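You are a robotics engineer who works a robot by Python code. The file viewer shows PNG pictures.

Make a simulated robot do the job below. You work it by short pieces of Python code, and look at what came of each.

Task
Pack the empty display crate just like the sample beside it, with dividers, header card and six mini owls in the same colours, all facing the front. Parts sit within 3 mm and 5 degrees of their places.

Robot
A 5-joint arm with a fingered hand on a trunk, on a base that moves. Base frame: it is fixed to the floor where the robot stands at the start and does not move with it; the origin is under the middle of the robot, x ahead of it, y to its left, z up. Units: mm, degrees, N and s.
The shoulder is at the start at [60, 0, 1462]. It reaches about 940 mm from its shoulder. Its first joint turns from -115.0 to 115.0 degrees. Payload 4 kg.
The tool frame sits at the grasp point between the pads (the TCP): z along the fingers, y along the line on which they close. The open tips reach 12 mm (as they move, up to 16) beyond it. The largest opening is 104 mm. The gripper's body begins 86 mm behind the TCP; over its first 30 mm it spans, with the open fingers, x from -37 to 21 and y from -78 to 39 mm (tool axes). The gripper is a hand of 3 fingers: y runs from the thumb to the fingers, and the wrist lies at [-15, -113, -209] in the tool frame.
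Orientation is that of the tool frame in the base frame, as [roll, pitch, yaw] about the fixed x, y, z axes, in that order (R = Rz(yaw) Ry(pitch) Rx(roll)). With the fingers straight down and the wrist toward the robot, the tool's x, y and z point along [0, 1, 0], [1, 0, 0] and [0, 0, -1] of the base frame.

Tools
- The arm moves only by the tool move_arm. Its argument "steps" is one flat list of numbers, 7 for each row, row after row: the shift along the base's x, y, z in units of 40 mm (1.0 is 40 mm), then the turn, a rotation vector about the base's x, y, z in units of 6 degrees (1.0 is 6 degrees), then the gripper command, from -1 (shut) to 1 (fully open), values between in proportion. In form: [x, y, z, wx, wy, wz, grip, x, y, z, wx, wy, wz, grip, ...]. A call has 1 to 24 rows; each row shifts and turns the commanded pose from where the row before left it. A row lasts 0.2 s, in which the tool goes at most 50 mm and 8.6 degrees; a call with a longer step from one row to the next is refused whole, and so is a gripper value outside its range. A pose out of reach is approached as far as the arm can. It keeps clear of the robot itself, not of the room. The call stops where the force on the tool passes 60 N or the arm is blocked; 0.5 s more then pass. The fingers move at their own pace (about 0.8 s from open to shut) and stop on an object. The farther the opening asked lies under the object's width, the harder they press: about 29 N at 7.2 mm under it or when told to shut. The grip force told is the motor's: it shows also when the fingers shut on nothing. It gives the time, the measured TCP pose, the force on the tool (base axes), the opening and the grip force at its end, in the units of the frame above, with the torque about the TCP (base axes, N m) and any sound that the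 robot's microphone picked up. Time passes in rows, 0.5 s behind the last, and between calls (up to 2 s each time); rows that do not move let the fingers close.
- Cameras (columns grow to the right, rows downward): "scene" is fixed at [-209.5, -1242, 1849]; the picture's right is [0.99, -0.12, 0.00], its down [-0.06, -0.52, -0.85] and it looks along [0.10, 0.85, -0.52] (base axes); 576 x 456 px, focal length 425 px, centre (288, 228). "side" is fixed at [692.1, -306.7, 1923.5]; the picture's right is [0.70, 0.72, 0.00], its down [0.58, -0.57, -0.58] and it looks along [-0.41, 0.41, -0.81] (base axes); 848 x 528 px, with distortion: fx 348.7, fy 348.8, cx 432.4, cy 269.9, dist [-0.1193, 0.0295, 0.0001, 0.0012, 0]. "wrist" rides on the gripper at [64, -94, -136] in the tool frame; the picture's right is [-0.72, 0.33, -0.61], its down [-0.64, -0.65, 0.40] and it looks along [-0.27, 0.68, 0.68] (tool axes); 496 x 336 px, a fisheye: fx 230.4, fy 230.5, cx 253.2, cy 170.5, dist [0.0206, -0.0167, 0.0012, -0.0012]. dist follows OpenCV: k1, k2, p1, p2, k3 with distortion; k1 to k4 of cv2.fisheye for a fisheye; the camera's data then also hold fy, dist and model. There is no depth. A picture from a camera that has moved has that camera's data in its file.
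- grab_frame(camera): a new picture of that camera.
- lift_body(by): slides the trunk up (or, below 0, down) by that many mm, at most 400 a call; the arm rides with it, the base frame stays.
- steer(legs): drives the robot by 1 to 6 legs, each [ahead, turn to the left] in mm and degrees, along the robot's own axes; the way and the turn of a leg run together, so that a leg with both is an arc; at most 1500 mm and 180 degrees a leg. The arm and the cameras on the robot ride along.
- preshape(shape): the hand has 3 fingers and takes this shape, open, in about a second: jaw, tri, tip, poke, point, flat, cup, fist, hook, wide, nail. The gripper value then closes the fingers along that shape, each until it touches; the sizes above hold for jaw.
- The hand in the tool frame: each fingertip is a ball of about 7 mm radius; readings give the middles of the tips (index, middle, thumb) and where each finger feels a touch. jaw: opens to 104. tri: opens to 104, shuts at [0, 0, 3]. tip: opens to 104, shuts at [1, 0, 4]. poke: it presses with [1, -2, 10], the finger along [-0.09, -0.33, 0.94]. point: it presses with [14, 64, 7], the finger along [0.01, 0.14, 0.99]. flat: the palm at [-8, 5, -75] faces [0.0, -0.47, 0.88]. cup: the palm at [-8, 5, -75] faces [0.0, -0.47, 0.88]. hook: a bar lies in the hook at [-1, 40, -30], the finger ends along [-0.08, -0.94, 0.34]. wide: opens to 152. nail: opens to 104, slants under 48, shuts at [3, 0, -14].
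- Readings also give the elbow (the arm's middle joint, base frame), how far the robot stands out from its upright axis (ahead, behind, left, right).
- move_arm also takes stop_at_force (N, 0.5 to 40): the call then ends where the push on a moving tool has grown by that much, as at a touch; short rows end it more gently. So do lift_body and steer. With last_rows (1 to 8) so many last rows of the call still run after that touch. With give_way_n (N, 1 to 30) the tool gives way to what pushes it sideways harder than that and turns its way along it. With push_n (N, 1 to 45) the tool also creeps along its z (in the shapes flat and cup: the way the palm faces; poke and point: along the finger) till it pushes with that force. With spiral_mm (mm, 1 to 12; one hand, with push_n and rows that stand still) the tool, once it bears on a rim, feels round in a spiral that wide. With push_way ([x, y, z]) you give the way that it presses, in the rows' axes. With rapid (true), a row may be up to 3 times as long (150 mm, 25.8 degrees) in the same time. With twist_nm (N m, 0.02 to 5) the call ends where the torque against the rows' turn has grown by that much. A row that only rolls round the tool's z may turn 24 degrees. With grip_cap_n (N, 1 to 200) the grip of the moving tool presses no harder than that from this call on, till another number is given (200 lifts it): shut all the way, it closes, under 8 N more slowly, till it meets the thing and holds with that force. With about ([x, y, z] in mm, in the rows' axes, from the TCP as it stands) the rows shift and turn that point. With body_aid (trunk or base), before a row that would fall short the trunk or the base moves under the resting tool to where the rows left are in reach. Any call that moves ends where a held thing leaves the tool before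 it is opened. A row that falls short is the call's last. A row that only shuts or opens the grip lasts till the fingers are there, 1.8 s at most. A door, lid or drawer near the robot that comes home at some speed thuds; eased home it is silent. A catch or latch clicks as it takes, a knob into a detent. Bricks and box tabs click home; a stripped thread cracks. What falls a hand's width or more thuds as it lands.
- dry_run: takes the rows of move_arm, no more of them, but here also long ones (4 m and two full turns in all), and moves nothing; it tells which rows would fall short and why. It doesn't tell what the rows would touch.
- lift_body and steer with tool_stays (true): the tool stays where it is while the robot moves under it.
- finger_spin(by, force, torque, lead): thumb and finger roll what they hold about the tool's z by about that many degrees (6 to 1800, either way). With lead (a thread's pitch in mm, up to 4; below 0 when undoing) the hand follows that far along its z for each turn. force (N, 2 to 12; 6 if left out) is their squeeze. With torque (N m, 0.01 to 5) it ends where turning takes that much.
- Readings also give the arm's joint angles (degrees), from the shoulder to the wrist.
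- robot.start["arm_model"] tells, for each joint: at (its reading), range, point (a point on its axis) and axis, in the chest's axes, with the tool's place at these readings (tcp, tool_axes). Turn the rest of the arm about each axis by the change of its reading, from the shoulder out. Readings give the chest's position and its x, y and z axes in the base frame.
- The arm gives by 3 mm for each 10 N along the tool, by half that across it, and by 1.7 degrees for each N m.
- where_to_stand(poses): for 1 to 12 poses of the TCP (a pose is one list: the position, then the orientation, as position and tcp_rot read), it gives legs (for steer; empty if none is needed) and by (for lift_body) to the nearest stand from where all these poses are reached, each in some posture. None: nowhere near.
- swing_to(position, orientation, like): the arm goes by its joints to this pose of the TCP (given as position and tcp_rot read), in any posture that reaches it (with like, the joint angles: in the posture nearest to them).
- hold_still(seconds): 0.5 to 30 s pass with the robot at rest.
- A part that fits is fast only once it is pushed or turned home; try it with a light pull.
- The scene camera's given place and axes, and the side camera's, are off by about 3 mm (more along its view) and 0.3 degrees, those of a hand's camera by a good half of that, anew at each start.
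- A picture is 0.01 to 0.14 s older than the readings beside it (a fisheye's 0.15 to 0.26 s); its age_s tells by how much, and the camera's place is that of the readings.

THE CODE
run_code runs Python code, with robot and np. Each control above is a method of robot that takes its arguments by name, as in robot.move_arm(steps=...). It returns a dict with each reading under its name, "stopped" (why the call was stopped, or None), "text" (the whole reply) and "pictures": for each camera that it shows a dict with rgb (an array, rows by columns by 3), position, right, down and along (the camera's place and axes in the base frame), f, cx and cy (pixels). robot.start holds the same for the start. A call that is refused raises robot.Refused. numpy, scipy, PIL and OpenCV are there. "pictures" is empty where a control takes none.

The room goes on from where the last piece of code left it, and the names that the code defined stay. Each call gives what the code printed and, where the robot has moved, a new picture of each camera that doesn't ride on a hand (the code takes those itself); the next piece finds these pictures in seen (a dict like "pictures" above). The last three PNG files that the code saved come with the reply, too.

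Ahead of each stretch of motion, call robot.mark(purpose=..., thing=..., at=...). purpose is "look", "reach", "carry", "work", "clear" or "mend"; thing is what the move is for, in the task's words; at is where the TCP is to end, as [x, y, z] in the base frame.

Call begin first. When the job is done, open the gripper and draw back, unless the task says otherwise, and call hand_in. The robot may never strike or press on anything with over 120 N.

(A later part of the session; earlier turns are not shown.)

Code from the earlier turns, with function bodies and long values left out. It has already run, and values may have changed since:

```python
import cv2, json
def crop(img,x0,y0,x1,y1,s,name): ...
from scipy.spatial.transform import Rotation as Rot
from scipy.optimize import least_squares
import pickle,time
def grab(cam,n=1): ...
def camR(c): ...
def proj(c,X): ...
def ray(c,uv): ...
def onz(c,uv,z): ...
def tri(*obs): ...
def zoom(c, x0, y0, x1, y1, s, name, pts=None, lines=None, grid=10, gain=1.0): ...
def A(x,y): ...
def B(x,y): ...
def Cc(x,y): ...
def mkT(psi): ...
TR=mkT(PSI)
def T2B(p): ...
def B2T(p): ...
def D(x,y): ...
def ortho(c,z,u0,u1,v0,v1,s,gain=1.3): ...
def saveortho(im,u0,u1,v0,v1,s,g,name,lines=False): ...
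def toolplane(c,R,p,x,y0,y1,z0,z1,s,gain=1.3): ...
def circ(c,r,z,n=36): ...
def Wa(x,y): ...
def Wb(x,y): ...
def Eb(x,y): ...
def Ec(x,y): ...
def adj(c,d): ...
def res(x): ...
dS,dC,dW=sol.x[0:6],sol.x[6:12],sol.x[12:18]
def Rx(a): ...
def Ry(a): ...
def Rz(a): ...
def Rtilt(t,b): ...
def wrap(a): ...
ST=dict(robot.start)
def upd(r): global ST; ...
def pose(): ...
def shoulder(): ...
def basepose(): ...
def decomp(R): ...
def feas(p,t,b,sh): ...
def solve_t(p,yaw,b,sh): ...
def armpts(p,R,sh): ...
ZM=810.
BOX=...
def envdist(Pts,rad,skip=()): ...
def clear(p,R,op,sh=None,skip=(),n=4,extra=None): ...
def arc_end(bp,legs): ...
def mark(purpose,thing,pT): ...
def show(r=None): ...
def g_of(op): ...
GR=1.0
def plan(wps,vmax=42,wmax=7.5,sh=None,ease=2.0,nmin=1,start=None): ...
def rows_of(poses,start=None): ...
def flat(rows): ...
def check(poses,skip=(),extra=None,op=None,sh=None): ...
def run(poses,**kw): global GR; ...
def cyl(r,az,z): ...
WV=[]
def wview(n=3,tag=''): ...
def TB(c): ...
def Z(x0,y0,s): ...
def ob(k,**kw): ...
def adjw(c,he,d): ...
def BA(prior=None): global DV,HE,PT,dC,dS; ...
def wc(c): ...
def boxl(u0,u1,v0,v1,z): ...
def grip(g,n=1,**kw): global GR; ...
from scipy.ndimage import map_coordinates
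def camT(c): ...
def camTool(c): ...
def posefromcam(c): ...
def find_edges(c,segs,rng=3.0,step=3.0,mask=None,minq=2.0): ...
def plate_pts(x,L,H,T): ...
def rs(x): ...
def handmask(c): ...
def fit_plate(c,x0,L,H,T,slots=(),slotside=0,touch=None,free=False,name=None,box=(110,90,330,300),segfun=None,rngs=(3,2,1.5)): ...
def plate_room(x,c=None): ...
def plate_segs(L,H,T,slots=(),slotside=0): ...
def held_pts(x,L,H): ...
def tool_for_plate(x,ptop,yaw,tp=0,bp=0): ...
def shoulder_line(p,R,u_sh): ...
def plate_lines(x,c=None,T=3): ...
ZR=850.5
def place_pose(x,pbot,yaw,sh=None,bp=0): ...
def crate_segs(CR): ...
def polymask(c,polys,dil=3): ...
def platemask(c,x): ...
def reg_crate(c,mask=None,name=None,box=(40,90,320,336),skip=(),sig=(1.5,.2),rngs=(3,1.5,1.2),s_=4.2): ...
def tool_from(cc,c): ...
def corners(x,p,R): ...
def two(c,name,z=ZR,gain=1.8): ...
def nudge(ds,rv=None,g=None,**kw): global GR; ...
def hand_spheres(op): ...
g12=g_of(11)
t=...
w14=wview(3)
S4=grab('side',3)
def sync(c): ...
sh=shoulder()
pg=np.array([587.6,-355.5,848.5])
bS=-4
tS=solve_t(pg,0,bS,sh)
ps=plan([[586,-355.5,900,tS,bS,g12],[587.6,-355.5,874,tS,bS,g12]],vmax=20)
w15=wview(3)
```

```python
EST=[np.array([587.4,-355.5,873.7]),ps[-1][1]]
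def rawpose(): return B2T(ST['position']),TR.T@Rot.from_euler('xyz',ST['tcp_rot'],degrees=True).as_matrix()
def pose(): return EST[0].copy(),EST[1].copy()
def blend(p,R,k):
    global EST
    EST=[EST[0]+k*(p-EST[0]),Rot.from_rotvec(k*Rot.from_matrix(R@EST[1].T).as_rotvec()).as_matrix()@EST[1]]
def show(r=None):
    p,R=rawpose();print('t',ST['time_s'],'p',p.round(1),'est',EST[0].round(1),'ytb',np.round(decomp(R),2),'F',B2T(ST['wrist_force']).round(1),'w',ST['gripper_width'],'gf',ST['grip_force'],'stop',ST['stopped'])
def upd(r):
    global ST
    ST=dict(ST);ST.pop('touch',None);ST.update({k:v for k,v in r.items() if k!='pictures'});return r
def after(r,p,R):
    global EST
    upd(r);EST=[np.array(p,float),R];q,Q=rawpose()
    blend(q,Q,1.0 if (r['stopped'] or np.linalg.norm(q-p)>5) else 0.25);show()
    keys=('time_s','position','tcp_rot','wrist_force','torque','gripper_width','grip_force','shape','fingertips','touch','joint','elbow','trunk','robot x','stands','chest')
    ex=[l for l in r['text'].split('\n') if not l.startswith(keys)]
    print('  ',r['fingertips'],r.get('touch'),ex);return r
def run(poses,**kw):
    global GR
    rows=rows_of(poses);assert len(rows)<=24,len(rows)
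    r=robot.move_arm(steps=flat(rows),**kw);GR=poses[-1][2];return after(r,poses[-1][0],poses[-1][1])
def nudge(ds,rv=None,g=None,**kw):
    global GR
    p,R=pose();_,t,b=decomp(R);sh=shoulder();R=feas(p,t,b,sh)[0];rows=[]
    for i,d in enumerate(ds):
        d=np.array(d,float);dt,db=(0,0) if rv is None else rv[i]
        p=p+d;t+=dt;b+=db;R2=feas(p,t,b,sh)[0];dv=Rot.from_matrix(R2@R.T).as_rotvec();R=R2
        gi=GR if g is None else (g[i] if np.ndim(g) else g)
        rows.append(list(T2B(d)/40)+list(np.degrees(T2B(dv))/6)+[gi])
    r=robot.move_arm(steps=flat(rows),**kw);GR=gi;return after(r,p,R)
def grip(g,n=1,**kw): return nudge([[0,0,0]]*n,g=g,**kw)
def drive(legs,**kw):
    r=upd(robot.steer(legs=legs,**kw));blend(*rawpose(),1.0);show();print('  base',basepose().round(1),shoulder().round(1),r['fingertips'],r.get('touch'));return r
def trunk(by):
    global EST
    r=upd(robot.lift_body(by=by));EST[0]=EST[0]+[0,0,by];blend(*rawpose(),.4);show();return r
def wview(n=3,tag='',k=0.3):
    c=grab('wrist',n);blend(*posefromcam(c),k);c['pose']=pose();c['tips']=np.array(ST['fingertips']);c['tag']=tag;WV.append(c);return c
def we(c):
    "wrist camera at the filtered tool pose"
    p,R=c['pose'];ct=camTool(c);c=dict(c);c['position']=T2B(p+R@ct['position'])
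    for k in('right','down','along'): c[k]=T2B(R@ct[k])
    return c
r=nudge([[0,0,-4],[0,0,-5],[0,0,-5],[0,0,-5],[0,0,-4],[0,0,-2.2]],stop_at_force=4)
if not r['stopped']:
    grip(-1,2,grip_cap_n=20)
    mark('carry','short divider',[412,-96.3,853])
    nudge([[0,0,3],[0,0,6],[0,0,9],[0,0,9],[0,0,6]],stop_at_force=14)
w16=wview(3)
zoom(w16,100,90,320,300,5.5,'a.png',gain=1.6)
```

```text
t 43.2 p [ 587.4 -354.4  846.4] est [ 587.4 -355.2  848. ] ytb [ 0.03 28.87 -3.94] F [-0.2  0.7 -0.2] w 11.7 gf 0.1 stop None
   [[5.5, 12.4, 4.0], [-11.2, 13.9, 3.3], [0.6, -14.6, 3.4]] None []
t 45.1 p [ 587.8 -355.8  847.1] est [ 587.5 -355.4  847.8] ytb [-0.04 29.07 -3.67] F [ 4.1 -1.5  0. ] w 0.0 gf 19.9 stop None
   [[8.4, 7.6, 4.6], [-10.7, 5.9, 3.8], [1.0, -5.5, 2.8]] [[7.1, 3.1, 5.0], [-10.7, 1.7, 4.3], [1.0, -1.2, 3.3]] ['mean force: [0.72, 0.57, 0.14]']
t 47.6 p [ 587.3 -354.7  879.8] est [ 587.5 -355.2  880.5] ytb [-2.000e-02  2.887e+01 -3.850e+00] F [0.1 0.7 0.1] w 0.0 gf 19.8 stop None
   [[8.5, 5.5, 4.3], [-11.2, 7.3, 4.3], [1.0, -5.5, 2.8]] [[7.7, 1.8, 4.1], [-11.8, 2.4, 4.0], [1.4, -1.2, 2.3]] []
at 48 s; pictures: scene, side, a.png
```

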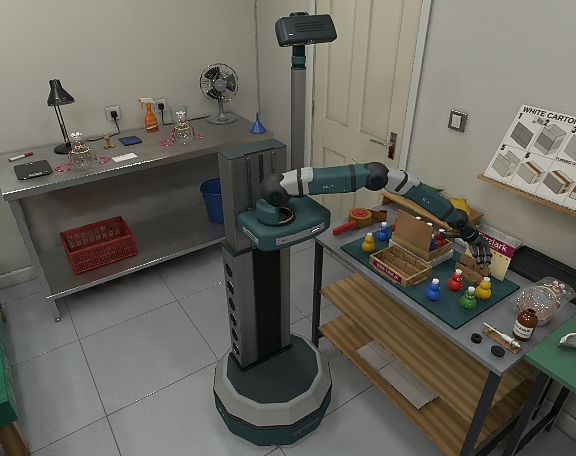

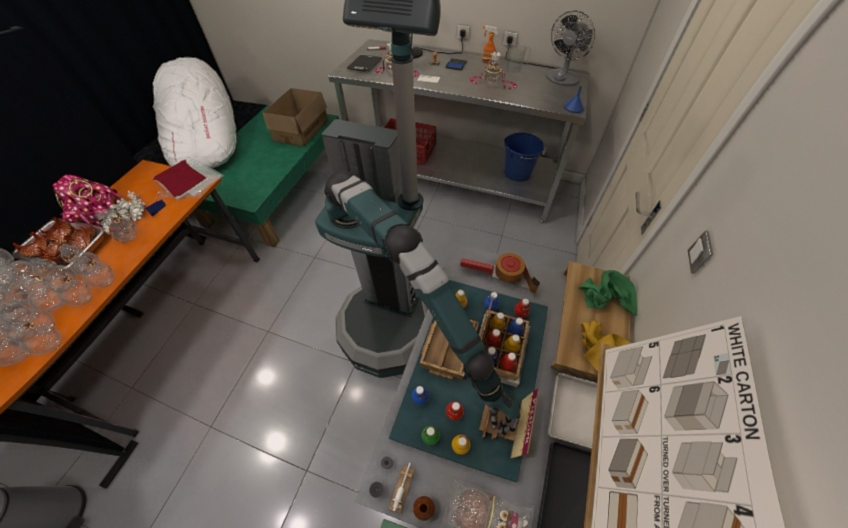

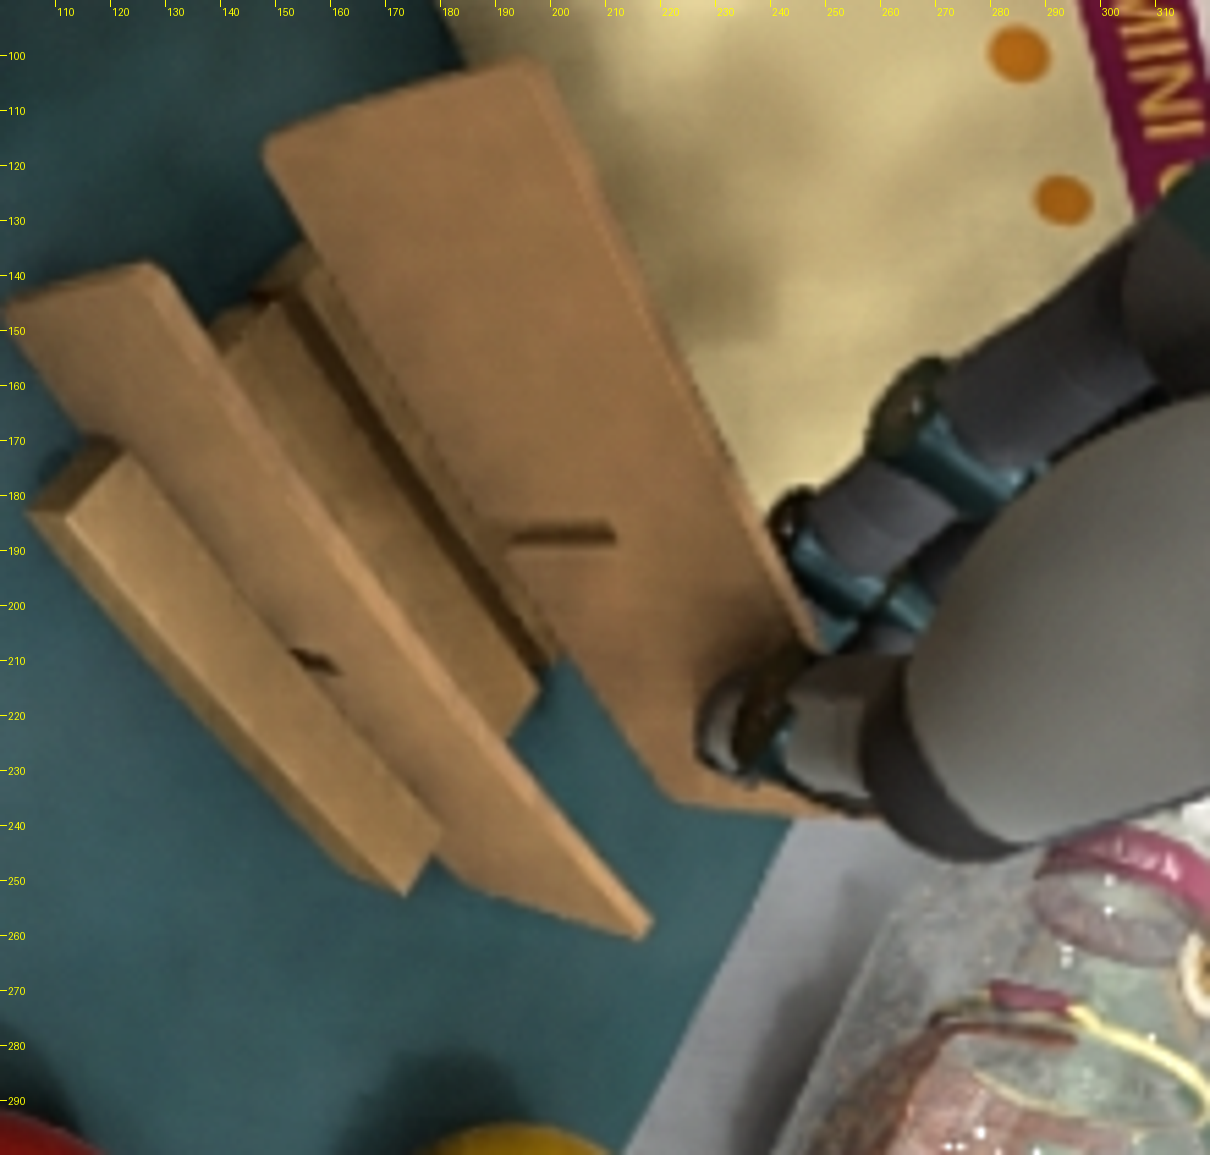

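```python
def segsD(L,H,T,slots=(),slotside=0):
    return [((-L/2+1.5,-T/2,H),(-4,-T/2,H)),((4,-T/2,H),(L/2-1.5,-T/2,H)),((-L/2+1.5,T/2,0),(L/2-1.5,T/2,0)),((L/2,T/2,1.5),(L/2,T/2,H-1.5)),((-L/2,-T/2,1.5),(-L/2,-T/2,H-1.5))]
def handmask(c):
    m=np.zeros(c['rgb'].shape[:2],np.uint8)
    cv2.fillPoly(m,[np.array([(236,190),(240,176),(258,150),(310,112),(496,130),(496,336),(390,336),(340,236),(290,250),(268,250),(258,238),(232,235),(224,226),(228,212),(240,206)],np.int32)],1)
    return m>0
p,R=pose();Rp0=Rtilt(0,0);x0=np.r_[R.T@(np.array([587.8,-324,888.3])-p),np.degrees(Rot.from_matrix(R.T@Rp0).as_rotvec())];print(x0.round(1))
xs=fit_plate(w16,x0,125,42,3,touch=[0,0.3,3.5],free=True,segfun=segsD,rngs=(6,3,1.5),name='a.png',box=(120,80,320,270))
pq,Rp=plate_room(xs);print(pq.round(1),np.round(decomp(Rp),2))
pt,Rt=tool_for_plate(xs,[381.2,-96.3,861],90);print(pt,decomp(Rt),shoulder_line(pt,Rt,-9))
BOX.pop('s2');_,tP,bP=decomp(Rt);sh=shoulder()
ps=plan([[586,-355,925,tS,bS,-1],[545,-330,1000,tS,bS,-1],[430,-190,1045,tP,bP,-1],[395,40,1050,tP,bP,-1]],vmax=42)
check(ps[2:],extra=held_pts(xs,125,42))
```

```text
[ 22.8  -0.3 -22.1  -3.8  28.9   1. ]
plate [ 23.8    0.93 -23.57  -1.17  28.35   2.04 124.94  44.71] sd [0.91 0.44 0.56 2.42 0.58 1.02 2.   2.53] n 111 med 0.64
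[ 589.1 -322.4  889.1] [-1.62  0.66 -2.27]
[413.3573986  -96.5573068  851.57243499] (np.float64(91.6759094901982), np.float64(28.327263949542843), np.float64(-1.6187900308384675)) -763.2830635998596
14 rows; clearance [(-0.2, 'shdr', 'held', 4), (40.2, 'hdr2', 'finger', 0), (44.2, 'sowls', 'held', 3), (62.4, 'sample', 'held', 0), (68.8, 'hdr1', 'finger', 0), (69.2, 's1', 'held', 0)] wrist dist 642
at 48 s; pictures: a.png
```

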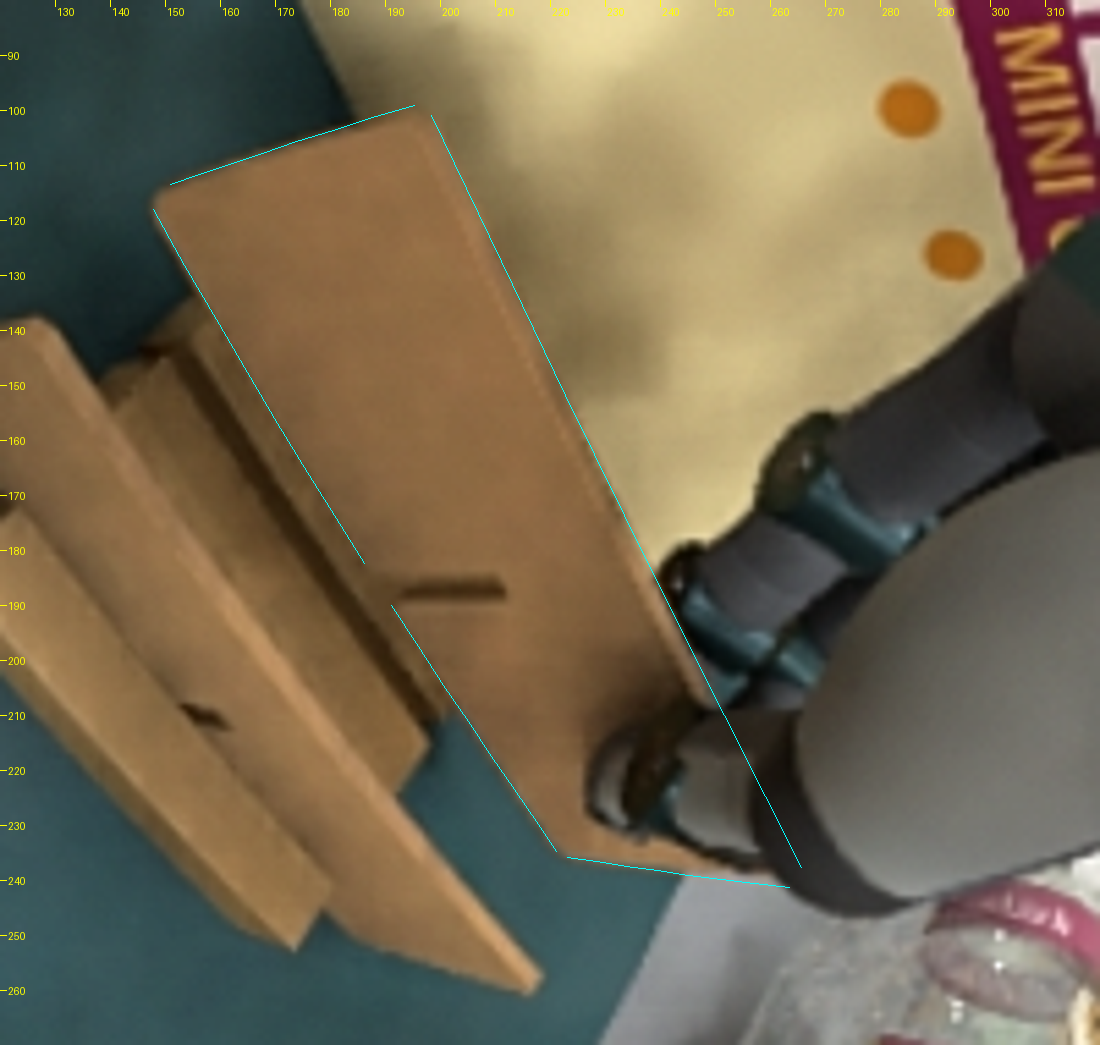

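```python
ps=plan([[586,-355,925,tS,bS,-1],[535,-340,1005,tS,bS,-1],[410,-220,1055,tP,bP,-1],[385,40,1060,tP,bP,-1]],vmax=42)
check(ps[2:],extra=held_pts(xs,125,42))
run(ps)
w17=wview(4)
xs2=fit_plate(w17,xs[:6],125,42,3,touch=[0,0.3,3.5],free=False,segfun=segsD,rngs=(5,2,1.5),name='a.png',box=(120,80,320,270))
pt,Rt=tool_for_plate(xs2,[381.2,-96.3,861],90);print(pt,decomp(Rt),shoulder_line(pt,Rt,-9))
print(basepose(),shoulder())
```

```text
15 rows; clearance [(13.6, 'shdr', 'held', 4), (40.2, 'hdr2', 'finger', 0), (60.8, 'sowls', 'held', 3), (64.2, 'sample', 'held', 0), (68.0, 's1', 'held', 0), (68.3, 'hdr1', 'finger', 0)] wrist dist 643
t 51.6 p [ 384.1   40.6 1060.2] est [ 384.8   40.2 1060.1] ytb [26.   28.21 -1.5 ] F [ 0.7 -0.2  0. ] w 0.0 gf 19.8 stop None
   [[1.9, 4.8, 2.9], [-9.6, 4.4, 1.6], [-2.3, -6.6, 2.7]] [[1.7, 1.2, 2.6], [-10.3, 0.5, 1.9], [-1.0, -2.2, 3.3]] []
plate [ 24.25  -1.47 -26.64  -3.89  33.17  -0.77 124.98  42.  ] sd [0.12 0.54 0.6  0.44 0.29 0.55 0.1  0.1 ] n 32 med 1.31
[416.09786307 -96.49189024 851.93971708] (np.float64(88.17006789956808), np.float64(33.24227417735341), np.float64(-3.4621663184204086)) -578.9383314450239
[-43.96514846 162.79408995 -91.2       ] [ -48.70609464  105.64864931 1190.1       ]
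at 52 s; pictures: scene, side, a.png
```

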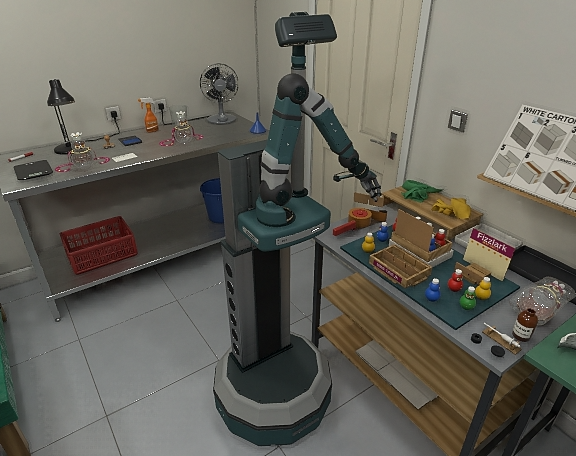

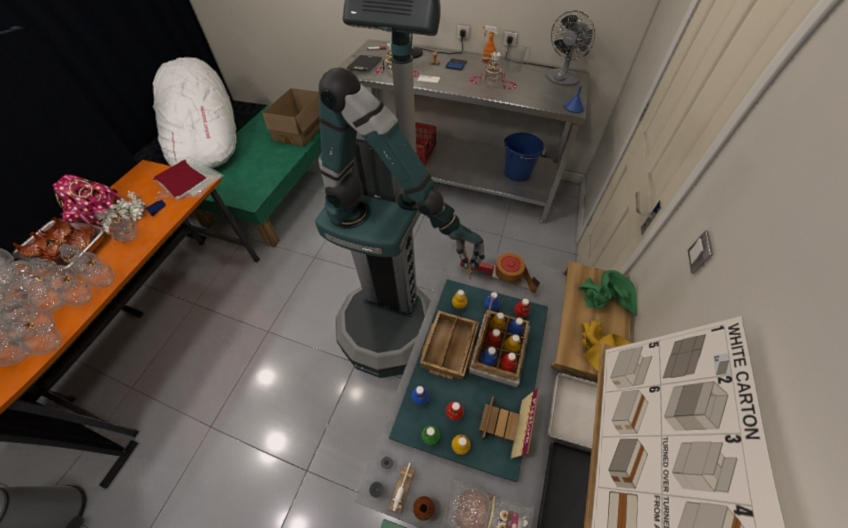

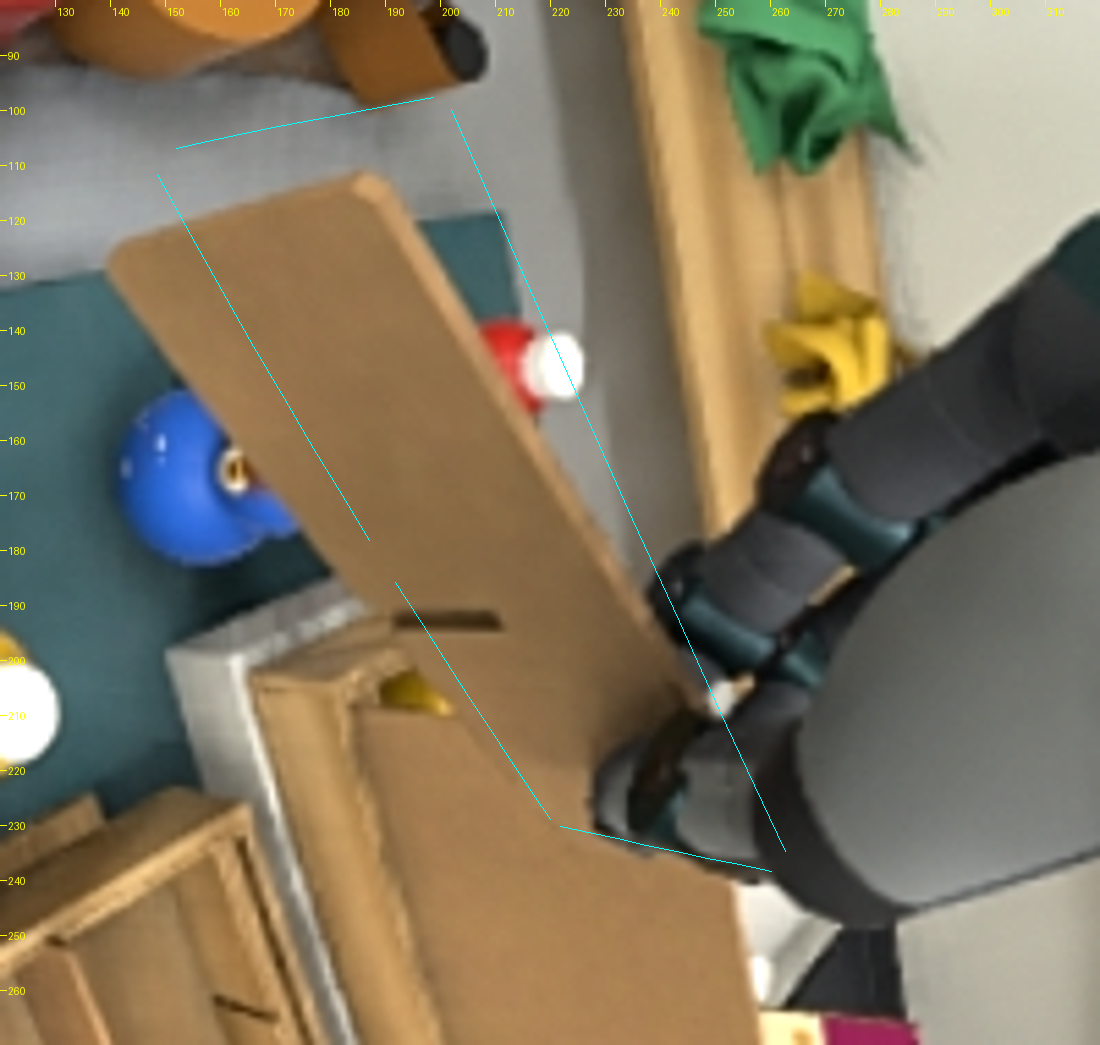

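```python
def pnp_plate(c,x0,L,H,corn,touch,T=3):
    ct=camTool(c)
    def rs(x):
        P_=plate_pts(x,L,H,T);r=[proj(ct,P_(*a))-uv for a,uv in corn];R=Rot.from_rotvec(np.radians(x[3:6])).as_matrix()
        return np.r_[np.ravel(r)/.5,(np.array(touch)-x[:3])@R[:,1]/.3,(x[3:]-np.array(x0[3:6]))/10]
    s=least_squares(rs,np.array(x0[:6],float));print('pnp',s.x.round(2),np.sqrt(np.diag(np.linalg.inv(s.jac.T@s.jac))).round(2),s.fun.round(1));return np.r_[s.x,L,H]
def tch():
    t=np.array(ST['touch'],float);return ((t[0]+t[1])/2+t[2])/2
w17b=wview(4)
zoom(w17b,125,100,275,250,8,'a.png',gain=1.6)
print(np.abs(w17b['f32']-w17['f32'])[100:250,120:280].mean())
S5=grab('side',3);zoom(adj(S5,dS),440,225,500,290,12,'b.png',gain=1.6)
```

```text
5.1132708
at 52 s; pictures: a.png, b.png
```

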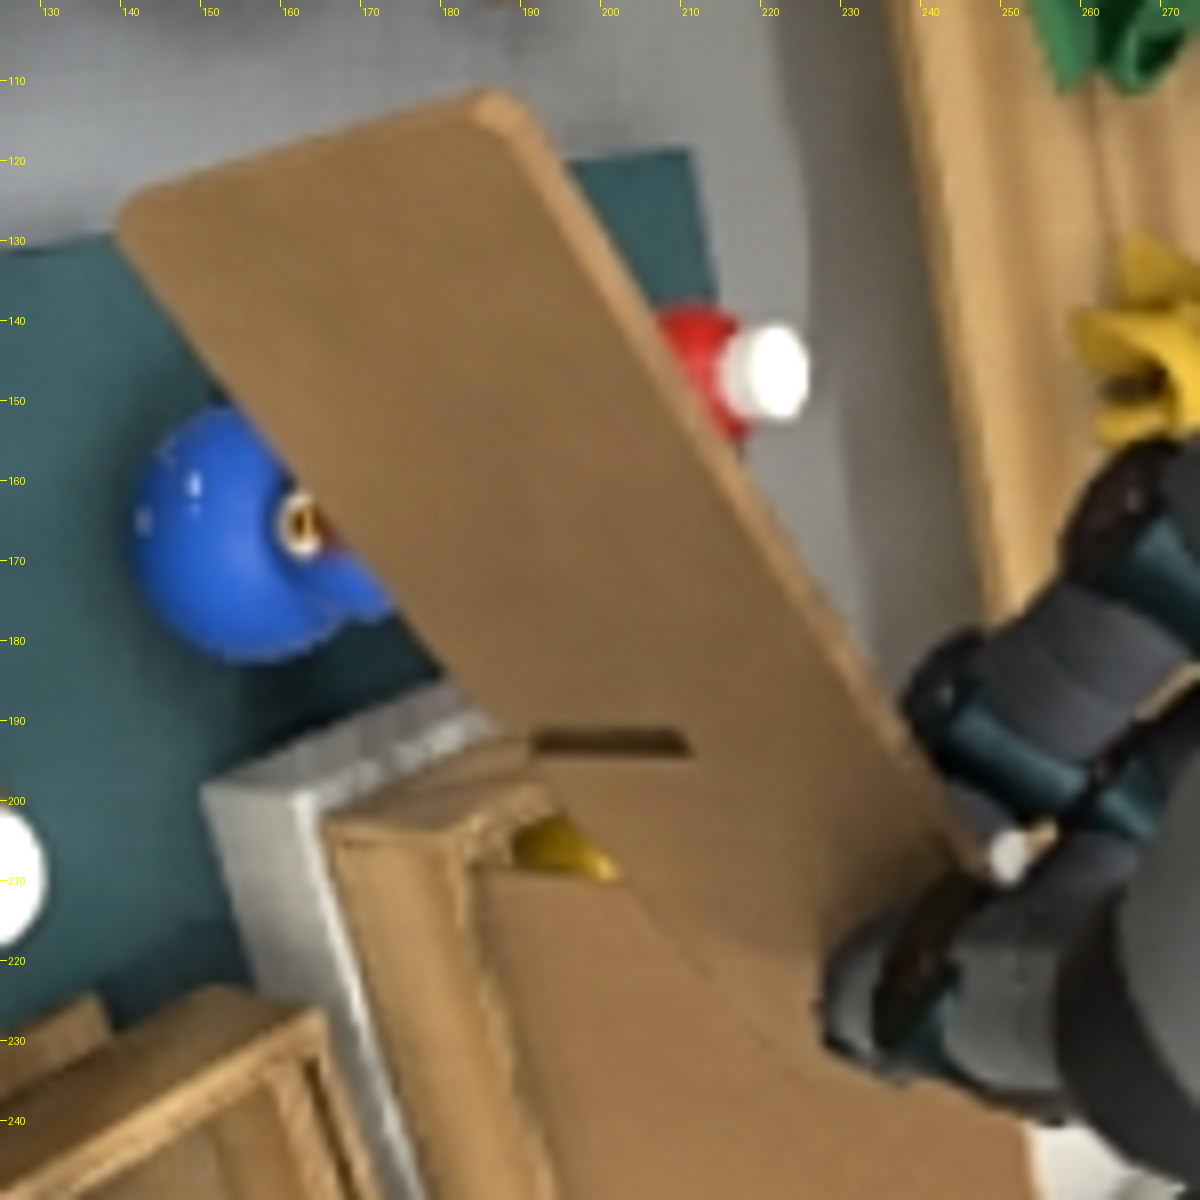

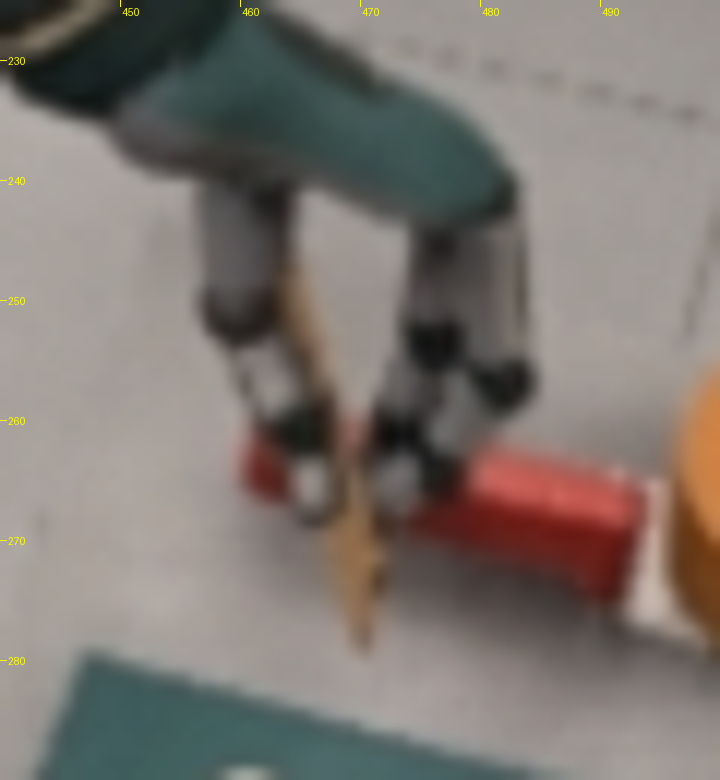

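```python
def wview(n=3,tag='',k=0.3):
    robot.grab_frame(camera='wrist')
    c=grab('wrist',n);blend(*posefromcam(c),k);c['pose']=pose();c['tips']=np.array(ST['fingertips']);c['tag']=tag;WV.append(c);return c
f=Z(125,100,8)
xs3=pnp_plate(w17b,[23,-3,-23,-1,28,-3],125,42,[((62.5,-1.5,42),f(115,232)),((62.5,-1.5,0),f(468,113)),((-2,-1.5,42),f(529,757)),((-2,-1.5,21),f(694,757))],tch())
def segsD(L,H,T,slots=(),slotside=0):
    return [((-L/2+1.5,-T/2,H),(-4,-T/2,H)),((4,-T/2,H),(L/2-1.5,-T/2,H)),((-L/2+1.5,T/2,0),(L/2-1.5,T/2,0)),((L/2,T/2,1.5),(L/2,T/2,H-1.5)),((-L/2,-T/2,1.5),(-L/2,-T/2,H-1.5)),((-2,-T/2,H/2+2),(-2,-T/2,H-2))]
xs3=fit_plate(w17b,xs3[:6],125,42,3,touch=tch(),free=False,segfun=segsD,rngs=(2,1.5,1.2),name='a.png',box=(120,80,320,270))
pt,Rt=tool_for_plate(xs3,[381.2,-96.3,861],90);print(pt,decomp(Rt),shoulder_line(pt,Rt,-9))
zoom(adj(S5,dS),440,225,500,290,12,'b.png',gain=1.6,lines=plate_lines(xs3))
```

```text
pnp [ 22.42  -3.13 -22.27  -1.88  27.21  -3.88] [0.18 0.45 0.71 0.59 0.41 0.47] [-0.1 -0.9 -0.3 -0.  -0.1  0.5  0.2  1.  -0.6 -0.1 -0.1 -0.1]
plate [ 23.37  -4.46 -21.65  -3.04  28.63  -3.98 125.02  41.97] sd [0.08 0.32 0.33 0.23 0.18 0.13 0.1  0.11] n 124 med 0.5
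[412.33479555 -94.57988451 853.09788195] (np.float64(85.43385113657514), np.float64(28.727879106020765), np.float64(-1.936668342519518)) -608.8323301534793
at 52 s; pictures: a.png, b.png
```

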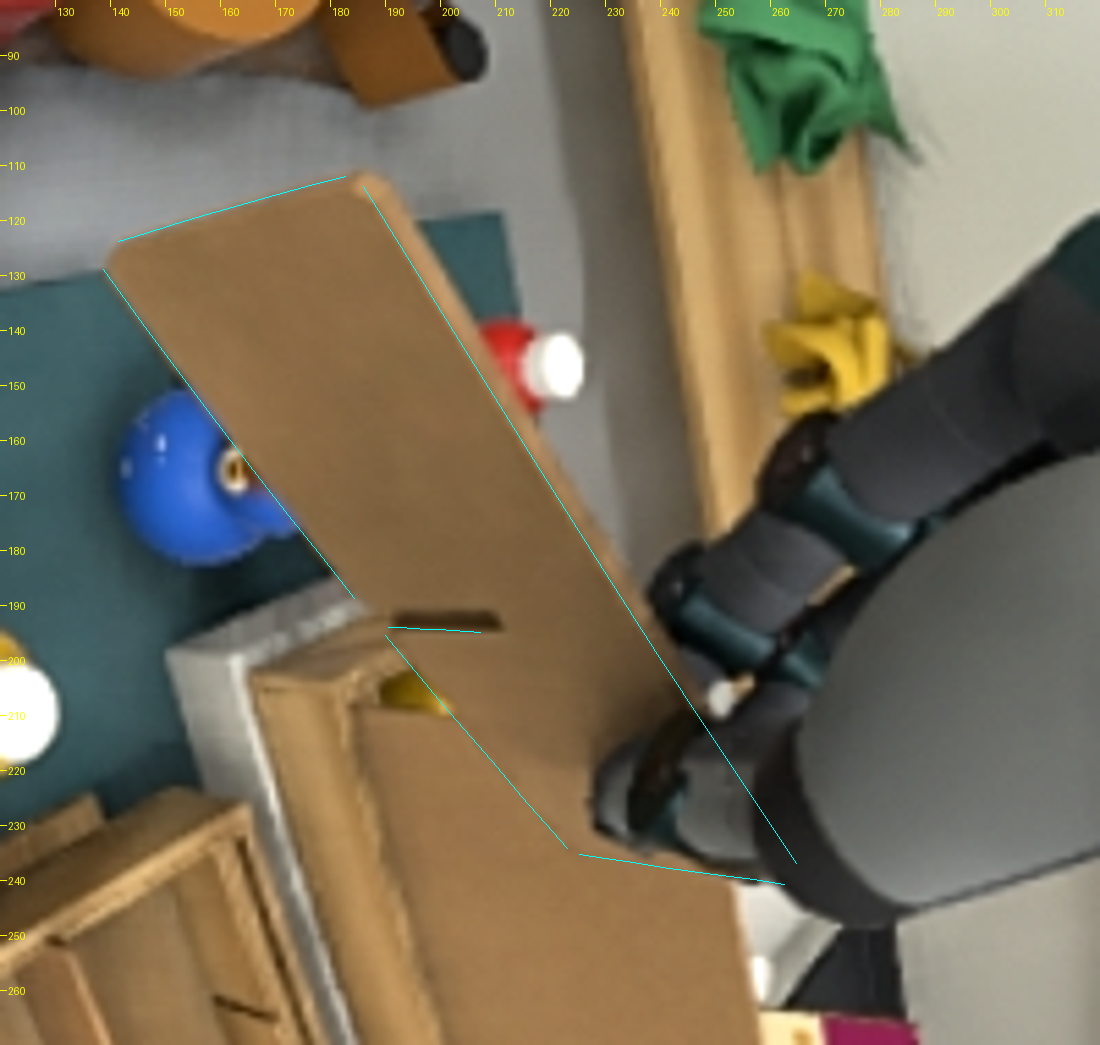

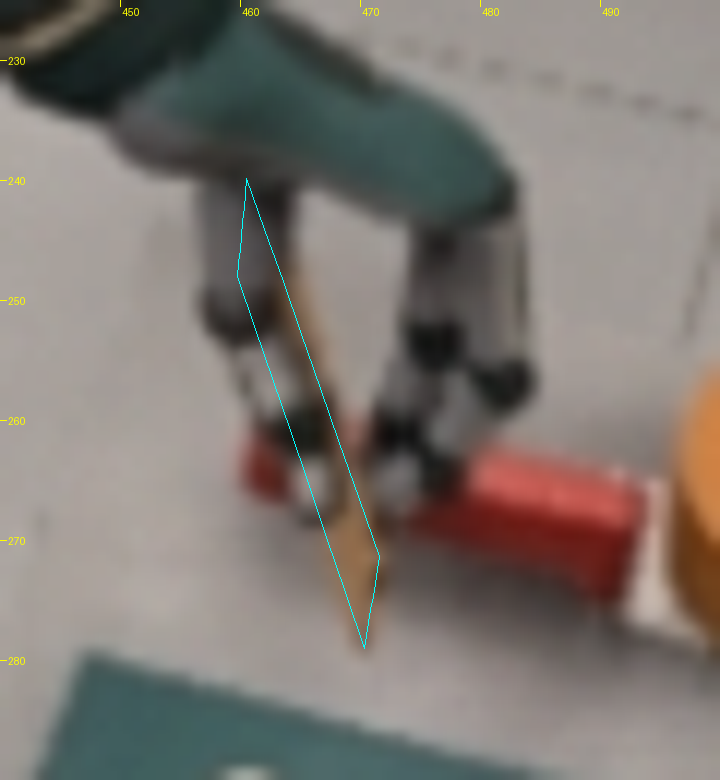

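```python
xs=np.r_[23,-1.5,-22.5,-2,28,-1,125,42]
pt,Rt=tool_for_plate(xs,[381.2,-96.3,861],90);vs=shoulder_line(pt,Rt,-11);print(decomp(Rt),vs)
bp=basepose();d=bp[1]-(vs+33);legs=[[d,0],[0,58]];print(legs,arc_end(bp,legs))
drive(legs)
w18=wview(3)
zoom(w18,0,0,496,336,2.4,'a.png',grid=20,gain=1.2)
```

```text
(np.float64(88.5598243015457), np.float64(28.024648924972198), np.float64(-1.6815930548325322)) -693.2217609751585
[[np.float64(823.0158509210212), 0], [0, 58]] [ -61.20109198 -660.04126     -33.2       ]
t 58.6 p [ 270.4 -369.3 1059.6] est [ 270.4 -369.3 1059.6] ytb [83.54 28.31 -1.41] F [-0.1 -0.3 -0.1] w 0.0 gf 19.9 stop None
  base [ -68.4 -665.5  -33.4] [ -18.8 -695.5 1190. ] [[3.7, 6.1, 4.3], [-10.6, 6.1, 3.6], [-2.7, -6.8, 3.2]] [[3.4, 1.6, 3.1], [-11.1, 1.5, 3.1], [-2.4, -0.9, 3.1]]
at 59 s; pictures: scene, side, a.png
```

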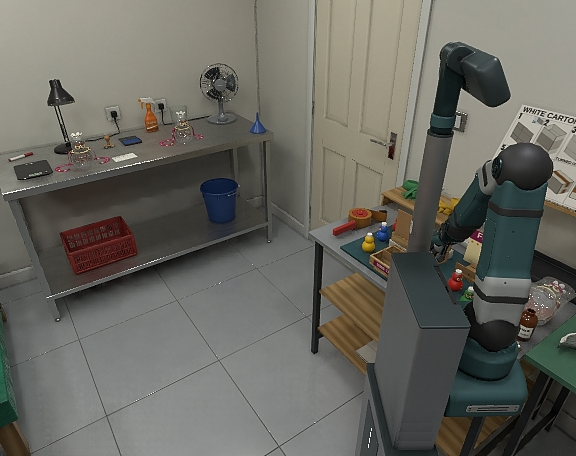

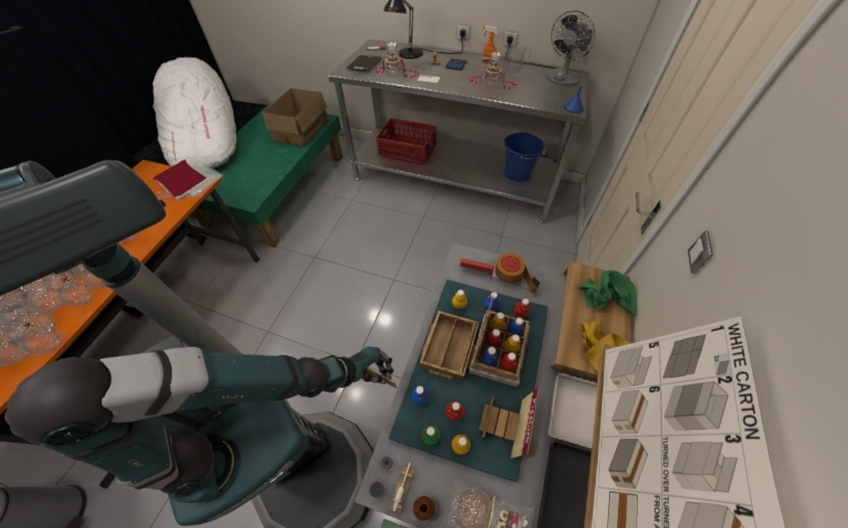

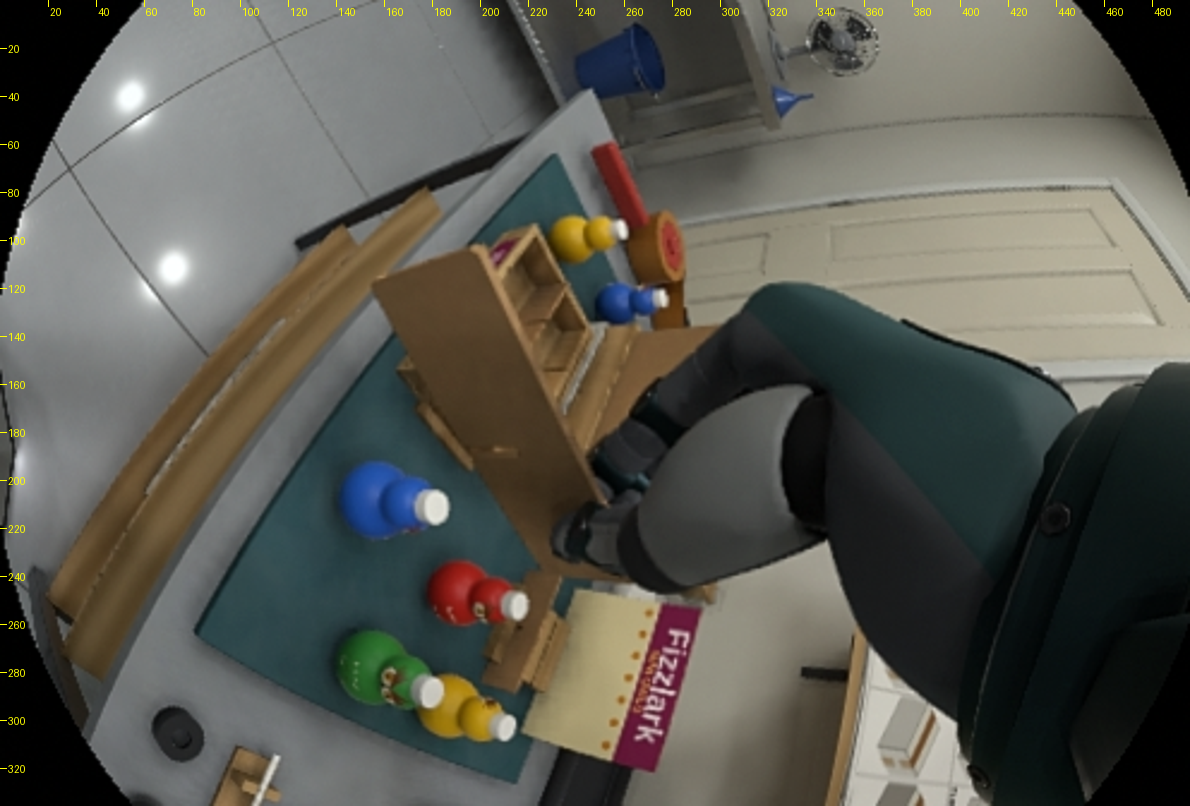

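```python
from scipy.optimize import minimize
def gradfit(c,x0,L,H,touch,segf,name=None,box=(120,80,320,270),spread=(1.5,1,1.5,2,2,3),n=60,seed=0,T=3,mask=None):
    "direct fit: most colour gradient across the model's edges, many starts"
    ct=camTool(c);m=handmask(c) if mask is None else mask;S=np.array(segf(L,H,T));
    Xs=np.concatenate([np.linspace(a,b,max(3,int(np.linalg.norm(b-a)/2.5))) for a,b in S]);Ds=np.concatenate([np.tile((b-a)/np.linalg.norm(b-a),(max(3,int(np.linalg.norm(b-a)/2.5)),1)) for a,b in S])
    def G(sig):
        im=cv2.GaussianBlur(c['f32'],(0,0),sig);return cv2.Sobel(im,cv2.CV_32F,1,0,ksize=1)/2,cv2.Sobel(im,cv2.CV_32F,0,1,ksize=1)/2
    def cost(x,g):
        R=Rot.from_rotvec(np.radians(x[3:6])).as_matrix();X=Xs@R.T+x[:3];uv=proj(ct,X);tn=proj(ct,X+.5*Ds@R.T)-uv;tn/=np.linalg.norm(tn,axis=1,keepdims=True)
        mx=(uv[None,:,0]-.5).astype(np.float32);my=(uv[None,:,1]-.5).astype(np.float32)
        co=[my[0],mx[0]]
        gx=np.stack([map_coordinates(g[0][...,k],co,order=1) for k in range(3)],-1);gy=np.stack([map_coordinates(g[1][...,k],co,order=1) for k in range(3)],-1)
        v=np.linalg.norm(-gx*tn[:,1:]+gy*tn[:,:1],axis=1);v=np.log1p(v/3)
        mm=m[np.clip(uv[:,1].astype(int),0,335),np.clip(uv[:,0].astype(int),0,495)];v=np.where(mm,1.0,v)
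        return -v.sum()+((np.array(touch)-x[:3])@R[:,1]/.4)**2+(((x-np.array(x0[:6]))/(2.5*np.array(spread)))**2).sum()
    rng=np.random.default_rng(seed);g1,g2=G(1.6),G(0.6);st=[]
    for i in range(n*25):
        x=np.array(x0[:6])+rng.normal(size=6)*spread;R=Rot.from_rotvec(np.radians(x[3:6])).as_matrix();x[:3]+=R[:,1]*((np.array(touch)-x[:3])@R[:,1]);st.append((cost(x,g1),x))
    st.sort(key=lambda a:a[0]);out=[]
    for c_,x in st[:6]:
        x=minimize(cost,x,args=(g1,),method='BFGS',options=dict(eps=1e-2,maxiter=25)).x
        s=minimize(cost,x,args=(g2,),method='BFGS',options=dict(eps=1e-2,maxiter=40));out.append((s.fun,s.x))
    out.sort(key=lambda a:a[0])
    for o in out[:3]: print('  fit',round(o[0],1),o[1].round(2))
    x=np.r_[out[0][1],L,H]
    if name:
        P_=plate_pts(x,L,H,T);zoom(ct,*box,5.5,name,gain=1.6,lines=[[P_(*a),P_(*b)] for a,b in S])
    return x
def segsD2(L,H,T): return segsD(L,H,T)+[((-L/2+1.5,-T/2,0),(L/2-1.5,-T/2,0))]
t0=time.time();xs4=gradfit(w18,xs,125,42,tch(),segsD2,name='a.png');print(time.time()-t0)
xq=(xs4+xs)/2
pp,R_,tp=place_pose(xq,[381.2,-96.3,867],90);print(pp,decomp(R_),tp);_,t_,b_=decomp(R_)
ps=plan([[345,-220,1020,t_,b_,-1],[402,-112,945,t_,b_,-1],[*pp,t_,b_,-1]],vmax=36)
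check(ps,extra=held_pts(xq,125,42));print(robot.dry_run(steps=flat(rows_of(ps)))['text'])
```

```text
fit -264.0 [ 20.88   1.9  -22.65  -0.42  27.31   3.36]
  fit -263.8 [ 20.92   1.81 -22.76  -0.23  27.39   3.18]
  fit -263.2 [ 20.79   2.11 -21.87  -0.43  28.05   3.33]
5.745979309082031
[409.20336388 -96.30403483 900.86682829] (np.float64(90.76273459588293), np.float64(30.963606896785258), np.float64(-1.4904291855076335)) 3.316684934287881
13 rows; clearance [(6.0, 'longin', 'held', 12), (9.9, 'crF', 'held', 12), (17.1, 'crB', 'held', 12), (24.9, 'sample', 'held', 12), (32.9, 'shdr', 'held', 12), (67.5, 'sowls', 'held', 9)] wrist dist 601
every row is in reach
fingertips at the last pose, as now bent (base frame): [[403.0, 111.0, 896.0], [413.0, 116.0, 904.0], [412.0, 102.0, 900.0]]
at 59 s; pictures: scene, side, a.png
```

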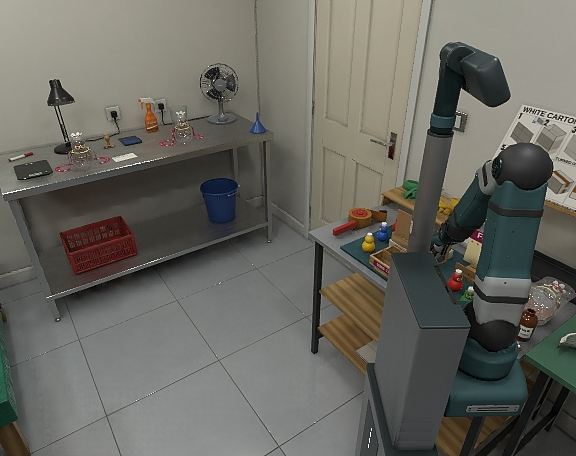

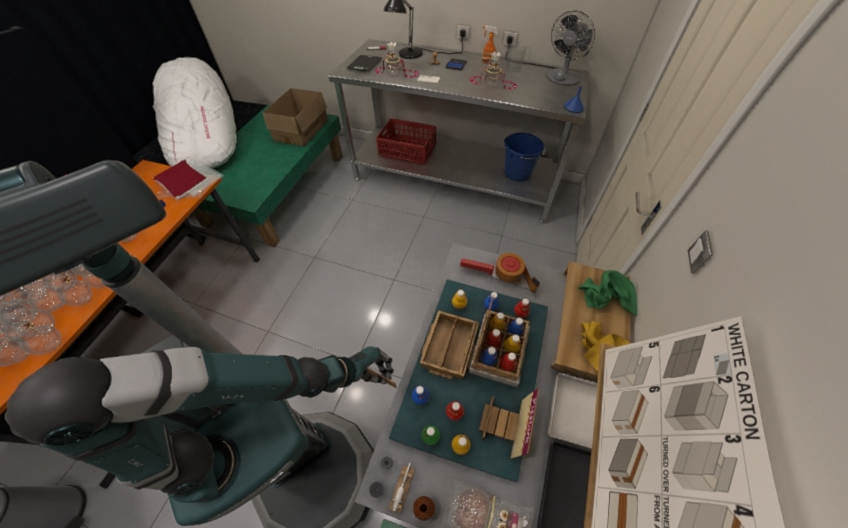

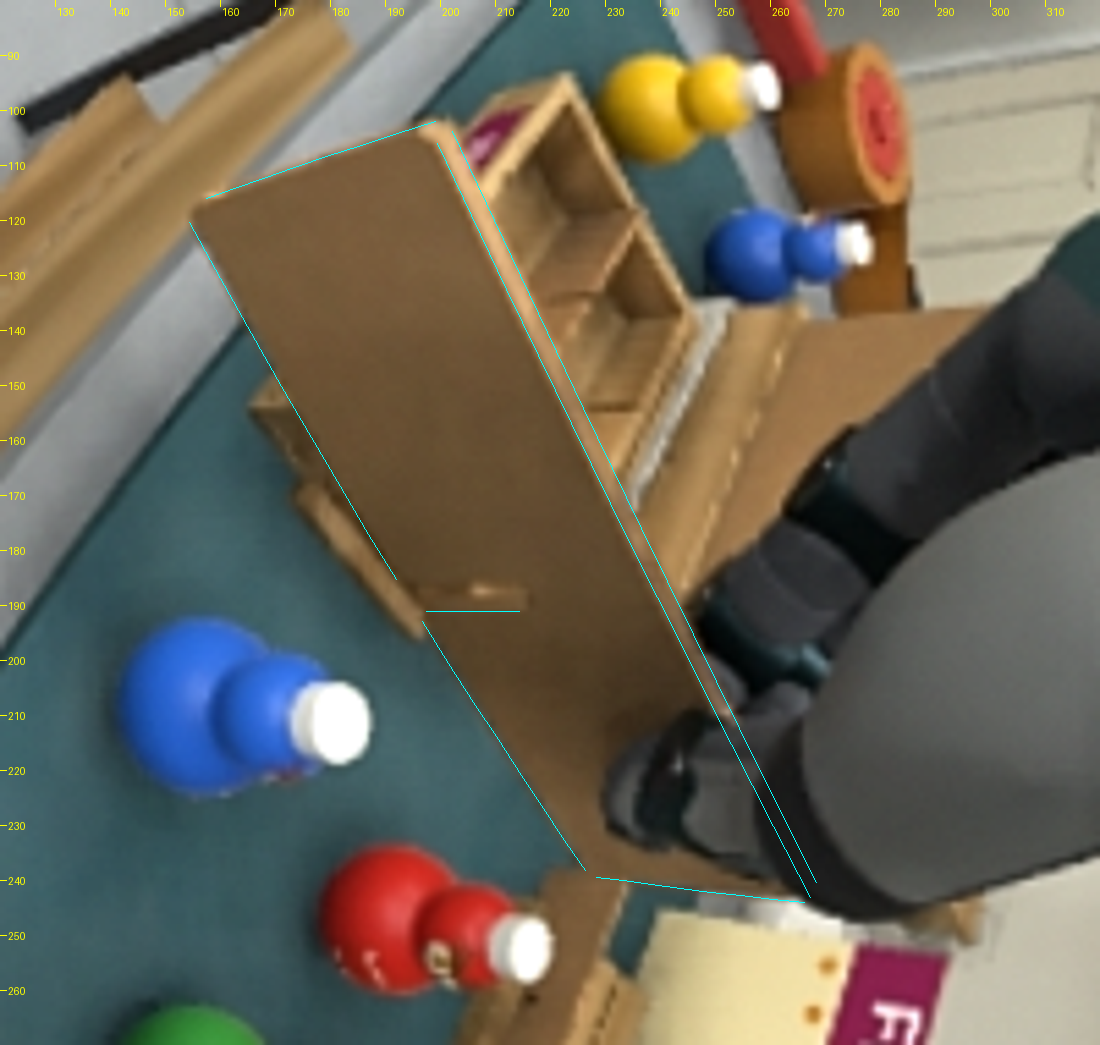

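```python
run(ps)
w19=wview(4)
xs5=gradfit(w19,xq,125,42,tch(),segsD2,name='a.png',box=(110,80,320,280))
print(corners(xs5,*w19['pose']).round(1),np.round(decomp(plate_room(xs5)[1]),2))
a=(295,475,-235,-20,5)
saveortho(ortho(we(w19),ZR,*a,gain=1.6),*a,10,'b.png')
S6=grab('side',4);zoom(adj(S6,dS),410,300,490,385,12,'c.png',gain=1.5,lines=plate_lines(xs5))
```

```text
t 61.7 p [410.6 -93.5 902.1] est [409.6 -95.6 901.2] ytb [90.88 30.91 -1.37] F [ 0.3  0.4 -0.1] w 0.0 gf 20.4 stop None
   [[3.7, 6.1, 4.3], [-10.6, 6.1, 3.6], [-1.1, -5.9, 2.8]] [[2.5, 2.8, 4.2], [-10.8, 1.1, 2.9], [-2.3, -1.3, 3.4]] []
  fit -264.2 [ 21.23   1.79 -23.11  -0.25  27.75   3.19]
  fit -264.1 [ 21.21   1.74 -23.16  -0.22  27.81   3.11]
  fit -264.1 [ 21.22   1.7  -23.18  -0.27  27.82   3.13]
[[319.3 -91.4 864.6]
 [444.  -96.  871.6]
 [316.9 -91.1 906.5]
 [441.7 -95.7 913.5]] [87.86  3.23 -0.27]
at 62 s; pictures: scene, side, a.png, b.png, c.png
```

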